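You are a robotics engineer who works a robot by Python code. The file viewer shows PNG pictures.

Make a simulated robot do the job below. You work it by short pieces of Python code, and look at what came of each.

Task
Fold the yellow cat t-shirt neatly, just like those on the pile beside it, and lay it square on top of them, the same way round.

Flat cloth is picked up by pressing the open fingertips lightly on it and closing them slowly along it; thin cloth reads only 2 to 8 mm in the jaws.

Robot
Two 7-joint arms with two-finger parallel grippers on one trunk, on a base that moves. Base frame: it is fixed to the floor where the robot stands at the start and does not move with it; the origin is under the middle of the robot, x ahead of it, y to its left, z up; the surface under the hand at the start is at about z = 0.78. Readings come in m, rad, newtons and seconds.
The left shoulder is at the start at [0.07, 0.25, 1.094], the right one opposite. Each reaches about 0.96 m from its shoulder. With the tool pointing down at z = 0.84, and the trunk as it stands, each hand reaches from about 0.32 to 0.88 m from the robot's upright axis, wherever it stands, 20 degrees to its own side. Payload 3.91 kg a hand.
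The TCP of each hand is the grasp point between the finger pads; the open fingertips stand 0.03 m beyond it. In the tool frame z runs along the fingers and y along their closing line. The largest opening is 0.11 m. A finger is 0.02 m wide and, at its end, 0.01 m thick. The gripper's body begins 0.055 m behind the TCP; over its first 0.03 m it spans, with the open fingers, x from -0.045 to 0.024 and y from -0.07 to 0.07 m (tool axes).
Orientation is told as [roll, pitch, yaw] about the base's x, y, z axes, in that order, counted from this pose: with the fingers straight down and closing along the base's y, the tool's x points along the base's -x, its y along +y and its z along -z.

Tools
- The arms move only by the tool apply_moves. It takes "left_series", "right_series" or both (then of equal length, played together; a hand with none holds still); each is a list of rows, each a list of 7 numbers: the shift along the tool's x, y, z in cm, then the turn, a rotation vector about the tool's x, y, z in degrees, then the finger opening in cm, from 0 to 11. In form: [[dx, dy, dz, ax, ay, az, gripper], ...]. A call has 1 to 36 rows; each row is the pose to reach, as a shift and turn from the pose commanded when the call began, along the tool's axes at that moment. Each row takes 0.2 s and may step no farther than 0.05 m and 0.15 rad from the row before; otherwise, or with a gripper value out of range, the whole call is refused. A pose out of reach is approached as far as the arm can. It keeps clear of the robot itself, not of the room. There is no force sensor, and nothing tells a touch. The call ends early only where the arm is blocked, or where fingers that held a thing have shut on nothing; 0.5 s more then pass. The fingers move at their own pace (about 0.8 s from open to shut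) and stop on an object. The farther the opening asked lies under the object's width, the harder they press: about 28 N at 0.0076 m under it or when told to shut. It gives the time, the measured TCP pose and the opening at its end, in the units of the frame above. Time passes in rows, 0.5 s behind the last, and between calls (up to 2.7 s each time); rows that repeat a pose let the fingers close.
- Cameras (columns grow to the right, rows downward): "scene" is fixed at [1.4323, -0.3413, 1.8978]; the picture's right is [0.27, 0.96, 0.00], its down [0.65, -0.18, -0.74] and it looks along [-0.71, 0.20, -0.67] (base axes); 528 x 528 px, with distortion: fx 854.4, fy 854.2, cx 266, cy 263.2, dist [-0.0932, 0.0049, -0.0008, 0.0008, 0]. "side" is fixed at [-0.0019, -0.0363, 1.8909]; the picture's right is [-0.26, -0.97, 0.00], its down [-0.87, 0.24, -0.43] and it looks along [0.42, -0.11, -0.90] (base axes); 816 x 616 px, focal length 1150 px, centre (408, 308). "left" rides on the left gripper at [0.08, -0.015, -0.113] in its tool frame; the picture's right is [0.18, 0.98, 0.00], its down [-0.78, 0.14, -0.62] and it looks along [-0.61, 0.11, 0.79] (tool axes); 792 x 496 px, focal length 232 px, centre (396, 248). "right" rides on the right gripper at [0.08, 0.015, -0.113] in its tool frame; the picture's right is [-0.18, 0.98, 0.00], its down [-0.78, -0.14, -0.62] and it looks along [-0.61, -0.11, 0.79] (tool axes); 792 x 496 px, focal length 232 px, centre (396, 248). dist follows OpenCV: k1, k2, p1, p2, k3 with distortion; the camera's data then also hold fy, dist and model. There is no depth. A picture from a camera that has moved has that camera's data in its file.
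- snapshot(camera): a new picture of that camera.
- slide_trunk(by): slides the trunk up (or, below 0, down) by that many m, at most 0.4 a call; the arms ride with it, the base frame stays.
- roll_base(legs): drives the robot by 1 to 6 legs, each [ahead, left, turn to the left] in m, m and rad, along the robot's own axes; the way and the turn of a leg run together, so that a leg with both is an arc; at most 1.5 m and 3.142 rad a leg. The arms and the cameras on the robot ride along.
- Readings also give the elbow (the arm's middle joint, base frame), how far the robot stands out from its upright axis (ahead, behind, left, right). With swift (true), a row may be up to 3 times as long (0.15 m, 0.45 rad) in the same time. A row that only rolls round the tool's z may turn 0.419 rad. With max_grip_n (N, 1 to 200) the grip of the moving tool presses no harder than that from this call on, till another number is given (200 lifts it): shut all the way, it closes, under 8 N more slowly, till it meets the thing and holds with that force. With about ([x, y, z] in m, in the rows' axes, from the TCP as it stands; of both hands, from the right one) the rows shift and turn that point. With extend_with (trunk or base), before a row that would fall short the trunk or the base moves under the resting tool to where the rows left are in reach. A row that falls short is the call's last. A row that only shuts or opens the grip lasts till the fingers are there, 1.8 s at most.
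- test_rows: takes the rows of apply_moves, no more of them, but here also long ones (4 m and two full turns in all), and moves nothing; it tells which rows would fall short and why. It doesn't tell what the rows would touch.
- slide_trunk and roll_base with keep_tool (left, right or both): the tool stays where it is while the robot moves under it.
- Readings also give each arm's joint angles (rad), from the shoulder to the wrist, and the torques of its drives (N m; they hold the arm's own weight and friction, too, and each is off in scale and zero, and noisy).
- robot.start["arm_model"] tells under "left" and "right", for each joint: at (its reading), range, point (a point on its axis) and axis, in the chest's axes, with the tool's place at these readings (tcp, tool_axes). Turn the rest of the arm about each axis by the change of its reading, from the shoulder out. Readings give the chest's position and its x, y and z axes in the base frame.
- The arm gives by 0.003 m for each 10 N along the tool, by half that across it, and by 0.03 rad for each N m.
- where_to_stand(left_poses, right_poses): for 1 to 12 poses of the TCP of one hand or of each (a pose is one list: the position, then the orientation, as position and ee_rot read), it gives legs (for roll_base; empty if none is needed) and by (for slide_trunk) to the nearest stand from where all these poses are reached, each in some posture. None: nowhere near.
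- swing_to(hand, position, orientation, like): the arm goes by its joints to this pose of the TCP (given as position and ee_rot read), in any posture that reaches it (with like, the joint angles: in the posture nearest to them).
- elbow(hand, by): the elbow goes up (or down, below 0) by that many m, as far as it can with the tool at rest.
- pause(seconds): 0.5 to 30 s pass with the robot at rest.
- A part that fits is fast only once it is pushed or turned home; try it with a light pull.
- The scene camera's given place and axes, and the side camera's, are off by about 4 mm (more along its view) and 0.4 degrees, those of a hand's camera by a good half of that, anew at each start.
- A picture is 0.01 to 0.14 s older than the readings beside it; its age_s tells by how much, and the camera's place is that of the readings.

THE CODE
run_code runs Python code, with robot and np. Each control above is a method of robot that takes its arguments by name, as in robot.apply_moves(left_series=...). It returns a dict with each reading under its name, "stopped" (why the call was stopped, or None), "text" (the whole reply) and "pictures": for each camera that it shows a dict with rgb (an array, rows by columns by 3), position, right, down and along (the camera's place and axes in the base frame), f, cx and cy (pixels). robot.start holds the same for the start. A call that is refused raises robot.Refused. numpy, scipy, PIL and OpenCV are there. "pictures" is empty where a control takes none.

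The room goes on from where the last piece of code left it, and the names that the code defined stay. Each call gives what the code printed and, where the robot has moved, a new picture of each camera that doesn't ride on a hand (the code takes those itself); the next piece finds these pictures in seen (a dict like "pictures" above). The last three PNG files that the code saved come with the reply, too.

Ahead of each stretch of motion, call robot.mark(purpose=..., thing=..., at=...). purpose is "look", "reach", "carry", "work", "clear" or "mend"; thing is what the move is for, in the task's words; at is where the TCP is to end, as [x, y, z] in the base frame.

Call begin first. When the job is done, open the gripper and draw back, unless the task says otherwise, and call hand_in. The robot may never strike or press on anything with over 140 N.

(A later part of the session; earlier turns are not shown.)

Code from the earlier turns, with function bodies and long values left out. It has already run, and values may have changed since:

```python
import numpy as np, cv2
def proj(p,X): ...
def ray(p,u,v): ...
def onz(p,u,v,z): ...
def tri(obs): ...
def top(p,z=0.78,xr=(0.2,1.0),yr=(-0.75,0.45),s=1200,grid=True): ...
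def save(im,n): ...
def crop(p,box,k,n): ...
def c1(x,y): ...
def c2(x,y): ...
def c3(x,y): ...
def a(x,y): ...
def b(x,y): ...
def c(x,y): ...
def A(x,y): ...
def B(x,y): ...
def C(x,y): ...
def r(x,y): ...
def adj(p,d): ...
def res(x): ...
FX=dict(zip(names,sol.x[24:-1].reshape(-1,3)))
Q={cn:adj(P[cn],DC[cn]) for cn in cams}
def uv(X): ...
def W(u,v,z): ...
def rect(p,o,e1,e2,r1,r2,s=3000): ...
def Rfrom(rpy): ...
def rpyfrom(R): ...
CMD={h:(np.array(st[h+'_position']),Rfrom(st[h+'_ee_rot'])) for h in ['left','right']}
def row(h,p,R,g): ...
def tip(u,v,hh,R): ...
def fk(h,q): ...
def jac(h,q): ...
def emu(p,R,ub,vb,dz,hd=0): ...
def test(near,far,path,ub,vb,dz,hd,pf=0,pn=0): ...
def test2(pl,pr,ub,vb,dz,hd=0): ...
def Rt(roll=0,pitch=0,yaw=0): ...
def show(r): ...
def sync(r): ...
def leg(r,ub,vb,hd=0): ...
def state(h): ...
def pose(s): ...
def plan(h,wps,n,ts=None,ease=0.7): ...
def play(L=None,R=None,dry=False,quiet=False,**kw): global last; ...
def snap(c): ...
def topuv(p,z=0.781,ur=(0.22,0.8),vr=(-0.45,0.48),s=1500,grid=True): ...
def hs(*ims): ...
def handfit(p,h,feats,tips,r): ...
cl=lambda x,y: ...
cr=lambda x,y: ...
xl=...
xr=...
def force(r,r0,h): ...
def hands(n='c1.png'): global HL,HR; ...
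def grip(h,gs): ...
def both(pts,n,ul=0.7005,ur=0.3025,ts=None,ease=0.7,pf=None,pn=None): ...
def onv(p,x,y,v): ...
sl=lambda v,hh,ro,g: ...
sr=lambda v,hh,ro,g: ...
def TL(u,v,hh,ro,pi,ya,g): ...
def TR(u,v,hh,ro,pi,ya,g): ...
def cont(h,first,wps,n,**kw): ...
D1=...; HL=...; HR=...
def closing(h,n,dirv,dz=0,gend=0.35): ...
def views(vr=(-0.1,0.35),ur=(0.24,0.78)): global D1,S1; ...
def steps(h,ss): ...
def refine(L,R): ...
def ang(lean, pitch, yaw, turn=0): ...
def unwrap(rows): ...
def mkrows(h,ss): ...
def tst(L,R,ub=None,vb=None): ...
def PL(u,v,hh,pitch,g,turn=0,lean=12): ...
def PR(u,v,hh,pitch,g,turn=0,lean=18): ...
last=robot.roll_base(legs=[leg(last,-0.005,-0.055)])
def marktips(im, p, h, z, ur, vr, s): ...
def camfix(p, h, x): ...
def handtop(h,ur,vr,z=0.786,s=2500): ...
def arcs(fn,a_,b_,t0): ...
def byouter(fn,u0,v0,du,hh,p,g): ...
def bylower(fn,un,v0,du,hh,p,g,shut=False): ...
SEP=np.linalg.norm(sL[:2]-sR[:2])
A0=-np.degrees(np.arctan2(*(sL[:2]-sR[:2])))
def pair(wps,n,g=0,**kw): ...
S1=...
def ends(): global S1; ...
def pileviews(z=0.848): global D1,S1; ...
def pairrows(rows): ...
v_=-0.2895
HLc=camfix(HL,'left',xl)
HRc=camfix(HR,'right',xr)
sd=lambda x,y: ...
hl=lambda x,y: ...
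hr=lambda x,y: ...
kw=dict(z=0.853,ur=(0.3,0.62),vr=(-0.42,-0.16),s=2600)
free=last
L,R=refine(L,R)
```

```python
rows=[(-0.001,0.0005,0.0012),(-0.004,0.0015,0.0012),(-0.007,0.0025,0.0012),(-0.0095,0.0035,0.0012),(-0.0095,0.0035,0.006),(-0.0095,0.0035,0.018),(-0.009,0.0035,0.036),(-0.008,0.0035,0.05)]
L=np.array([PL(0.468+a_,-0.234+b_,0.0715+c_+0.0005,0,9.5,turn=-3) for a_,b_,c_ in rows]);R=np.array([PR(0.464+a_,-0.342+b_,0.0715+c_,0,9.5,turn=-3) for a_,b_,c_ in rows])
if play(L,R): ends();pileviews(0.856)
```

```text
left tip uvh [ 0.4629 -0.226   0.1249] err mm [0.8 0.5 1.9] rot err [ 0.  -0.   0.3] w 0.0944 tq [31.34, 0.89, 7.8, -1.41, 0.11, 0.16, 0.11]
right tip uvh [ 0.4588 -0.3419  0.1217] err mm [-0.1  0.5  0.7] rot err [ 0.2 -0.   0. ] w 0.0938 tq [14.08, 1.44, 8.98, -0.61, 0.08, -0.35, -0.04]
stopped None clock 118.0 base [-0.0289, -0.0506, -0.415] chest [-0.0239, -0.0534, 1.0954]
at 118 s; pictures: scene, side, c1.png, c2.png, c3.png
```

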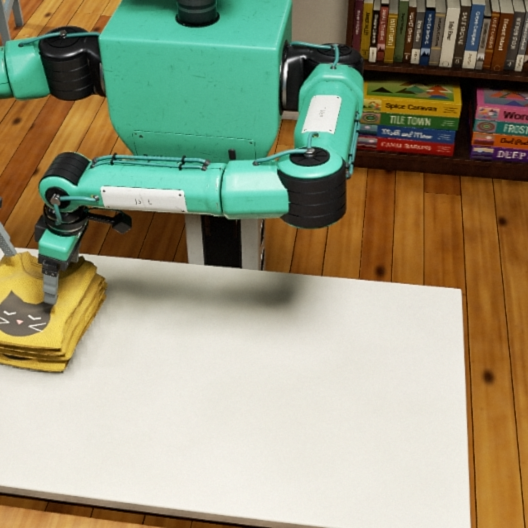

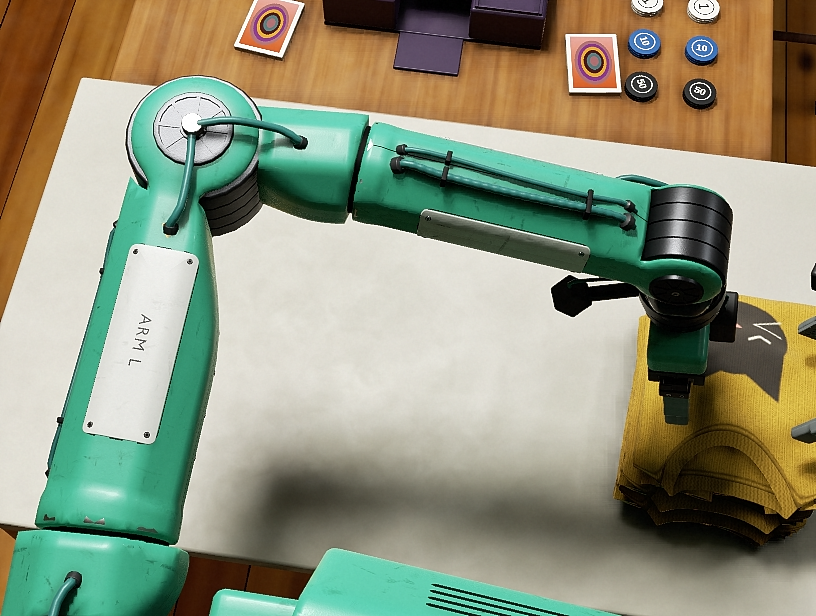

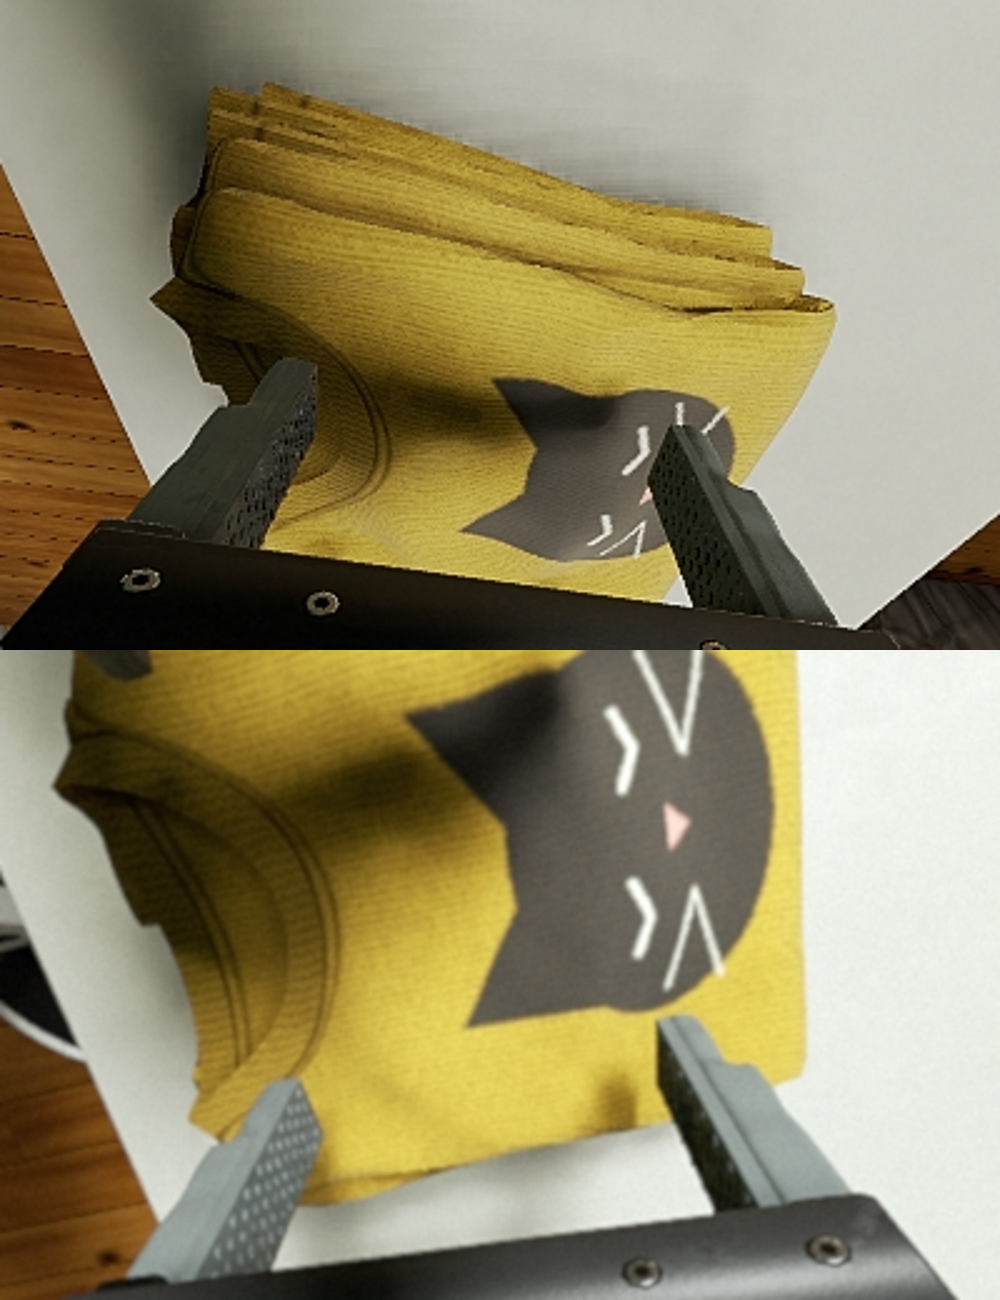

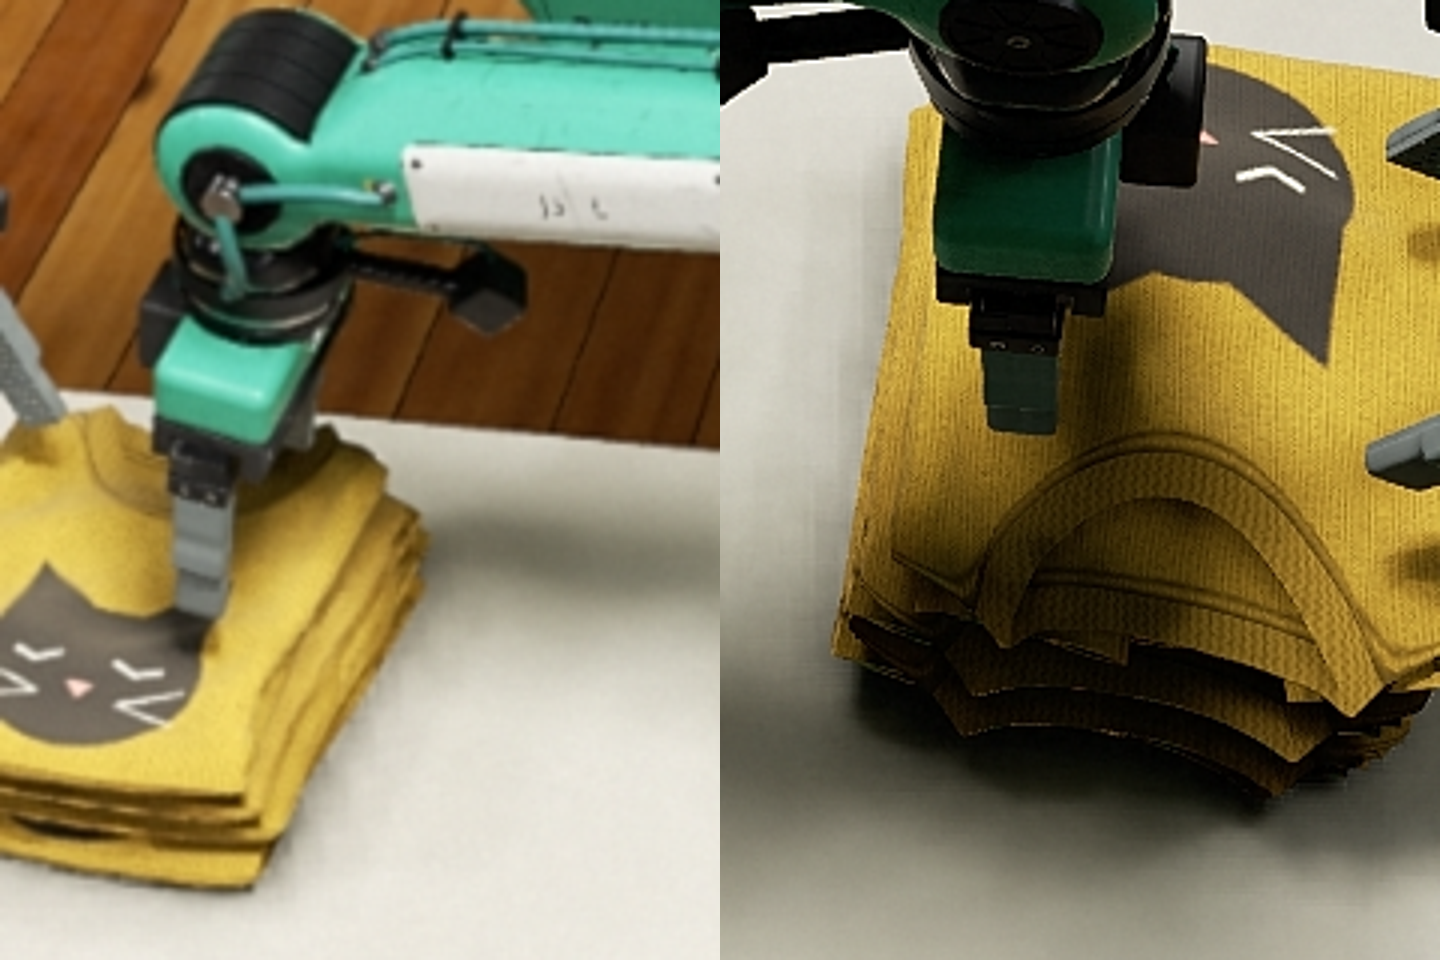

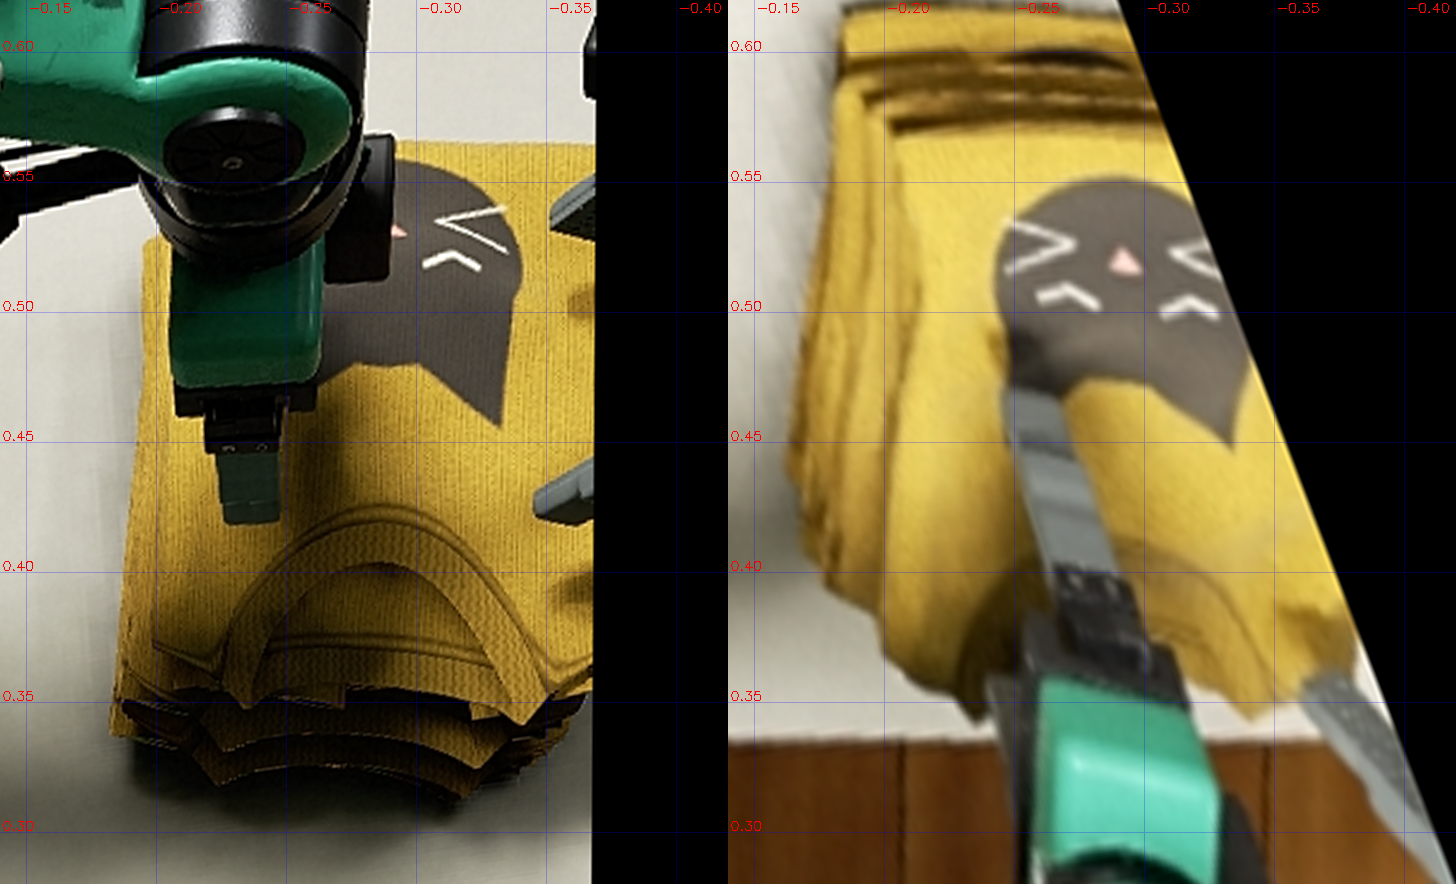

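```python
robot.mark(purpose='clear',thing='yellow cat t-shirt',at=W(0.42,0.1,1.06).tolist())
L=plan('left',[PL(0.45,-0.16,0.19,0,10.5,turn=-2,lean=9),PL(0.42,0.10,0.25,0,11,lean=0)],12)
R=plan('right',[PR(0.45,-0.37,0.19,0,10.5,turn=-2,lean=14),PR(0.42,-0.45,0.26,0,11,lean=8)],12)
L,R=refine(L,R)
if play(L,R):
    ends();pileviews(0.856)
    HLc=camfix(HL,'left',xl);HRc=camfix(HR,'right',xr)
    kw=dict(z=0.856,ur=(0.28,0.62),vr=(-0.42,-0.14),s=2600)
    k0=dict(kw);k0['z']=0.832
    save(hs(topuv(Q['side'],**k0),topuv(D1,**kw),topuv(HRc,**kw)),'c3.png')
```

```text
left tip uvh [0.4216 0.1037 0.2521] err mm [-0.3 -0.2  1.1] rot err [-0.2  0.2  0.1] w 0.1083 tq [24.73, -3.17, 5.88, -4.25, 0.11, -0.09, 0.13]
right tip uvh [ 0.4225 -0.4531  0.2605] err mm [-0.5  0.9  1. ] rot err [ 0.1 -0.  -0.2] w 0.109 tq [11.6, -2.28, 8.05, -2.93, -0.08, -0.09, 0.05]
stopped None clock 120.8 base [-0.0289, -0.0506, -0.415] chest [-0.024, -0.052, 1.0949]
at 121 s; pictures: scene, side, c1.png, c2.png
```

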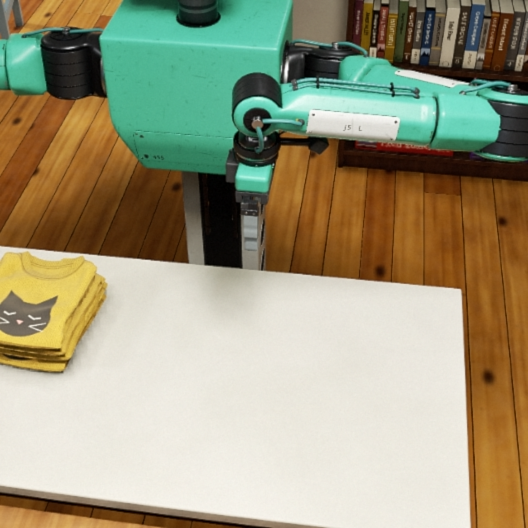

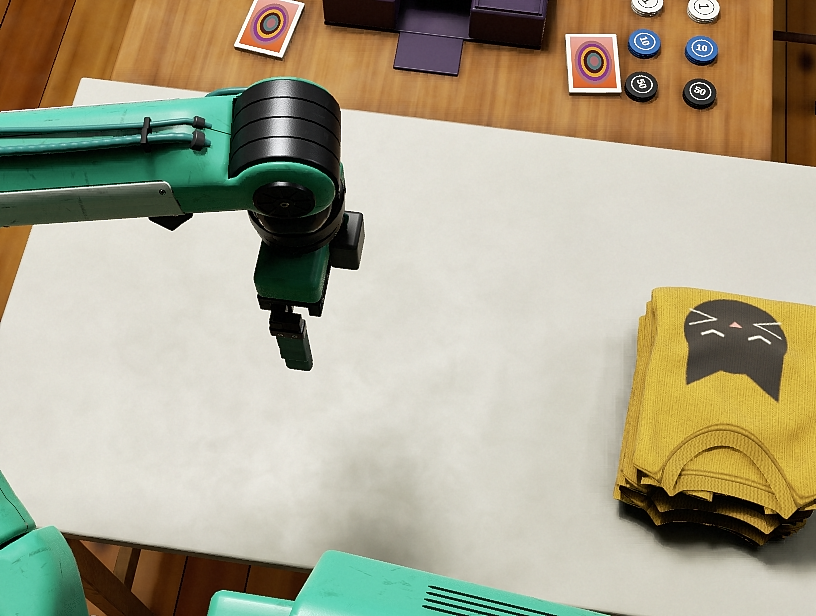

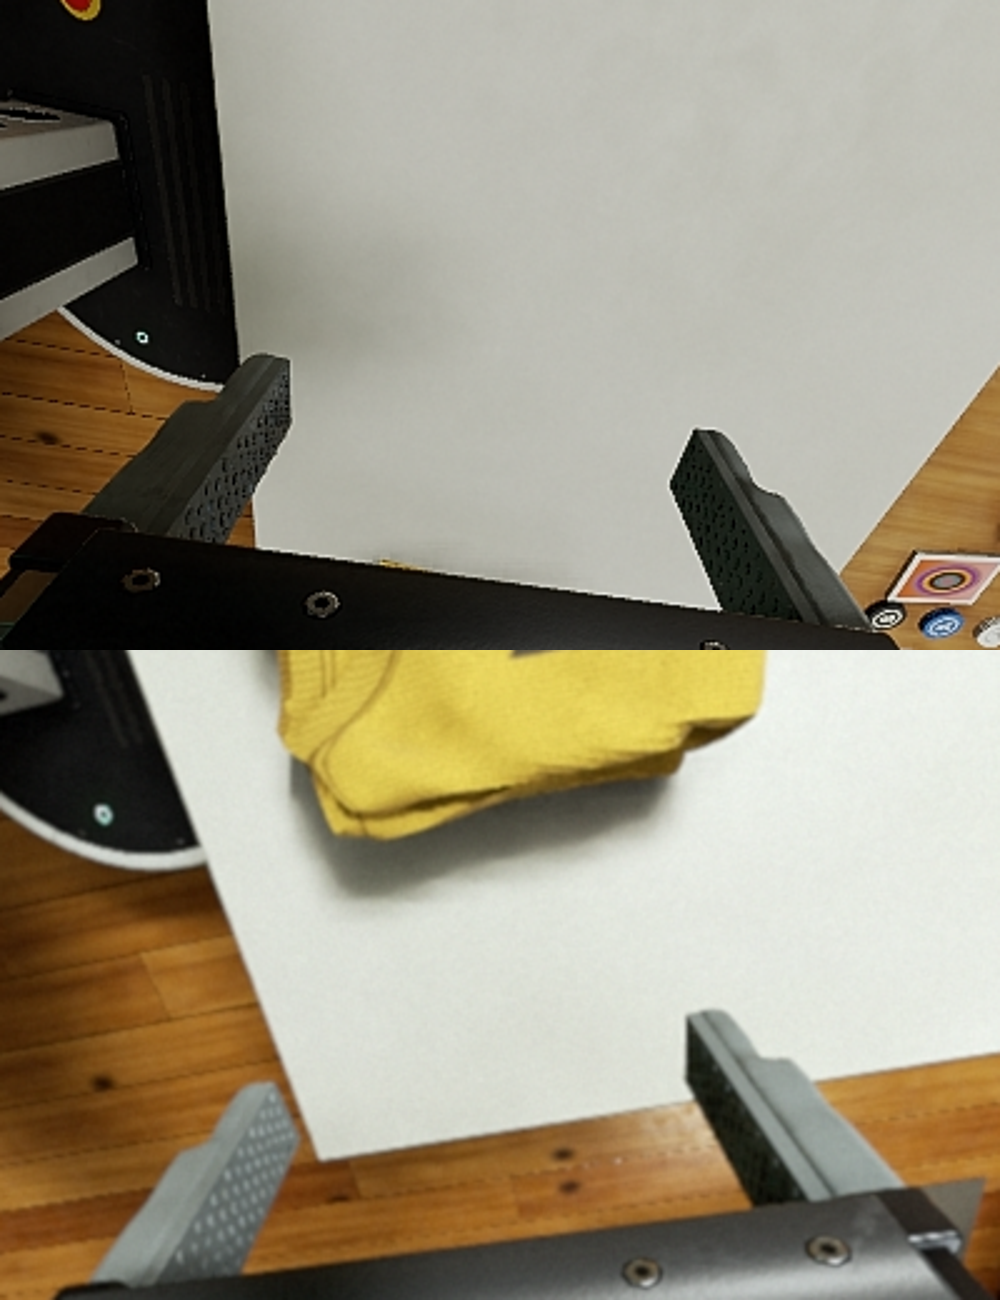

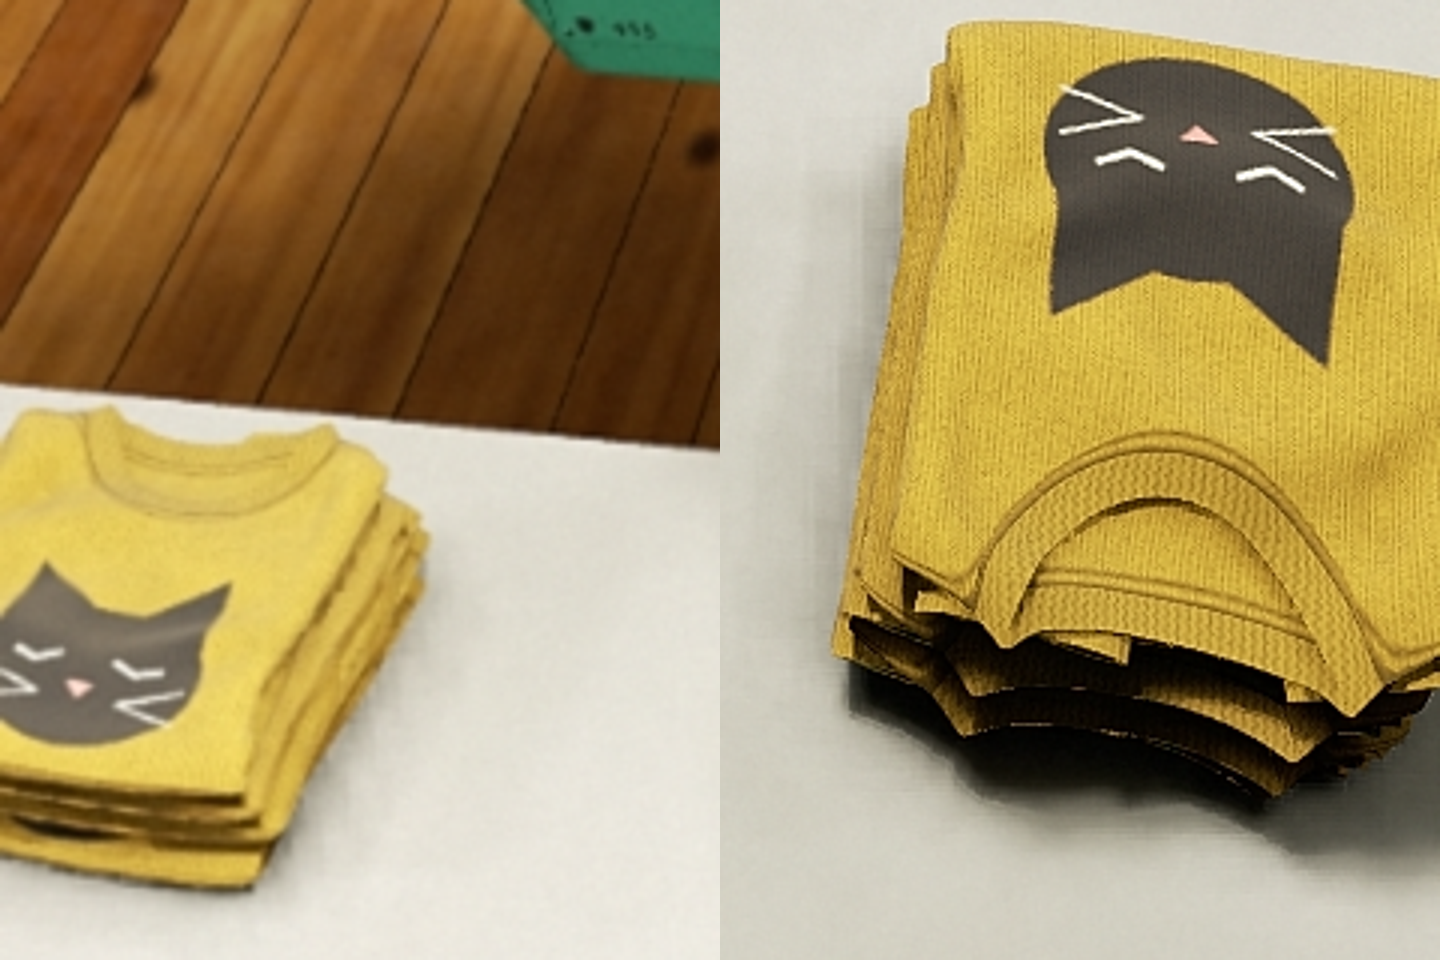

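```python
im=hs(topuv(Q['side'],**k0),topuv(D1,**kw),topuv(HRc,**kw));save(im,'final_cmp.png')
sc=lambda x,y:(S1,x/4-.5,150+y/4-.5);sd=lambda x,y:(D1,576+(x-720)/3-.5,280+y/3-.5)
Fz={}
for n,o in dict(nose=[sc(78,688),sd(1198,135)],earL=[sc(231,582),sd(1052,315)],earR=[sc(47,561),sd(1327,367)],colL=[sc(330,425),sd(1005,648)],colR=[sc(110,405),sd(1350,718)]).items():
    X,e=tri(o);Fz[n]=uv(X);print(n,Fz[n])
print('old nose',uv(FX['pnose']),'old ears',uv(FX['pearL']),uv(FX['pearR']))
d=Fz['nose']-(Fz['colL']+Fz['colR'])/2;print('axis deg',np.degrees(np.arctan2(d[1],d[0])),'pile about -3.7')
```

```text
nose [ 0.5274 -0.2875  0.865 ]
earL [ 0.4567 -0.2429  0.865 ]
earR [ 0.4527 -0.3302  0.8623]
colL [ 0.3461 -0.2335  0.8597]
colR [ 0.3415 -0.3412  0.8547]
old nose [ 0.521  -0.2935  0.8332] old ears [ 0.4499 -0.2452  0.8351] [ 0.4429 -0.3332  0.8358]
axis deg -0.046810266965019796 pile about -3.7
at 121 s; pictures: none, as the robot has not moved
```

Request:
hand_in()

```text
Handed in.
```

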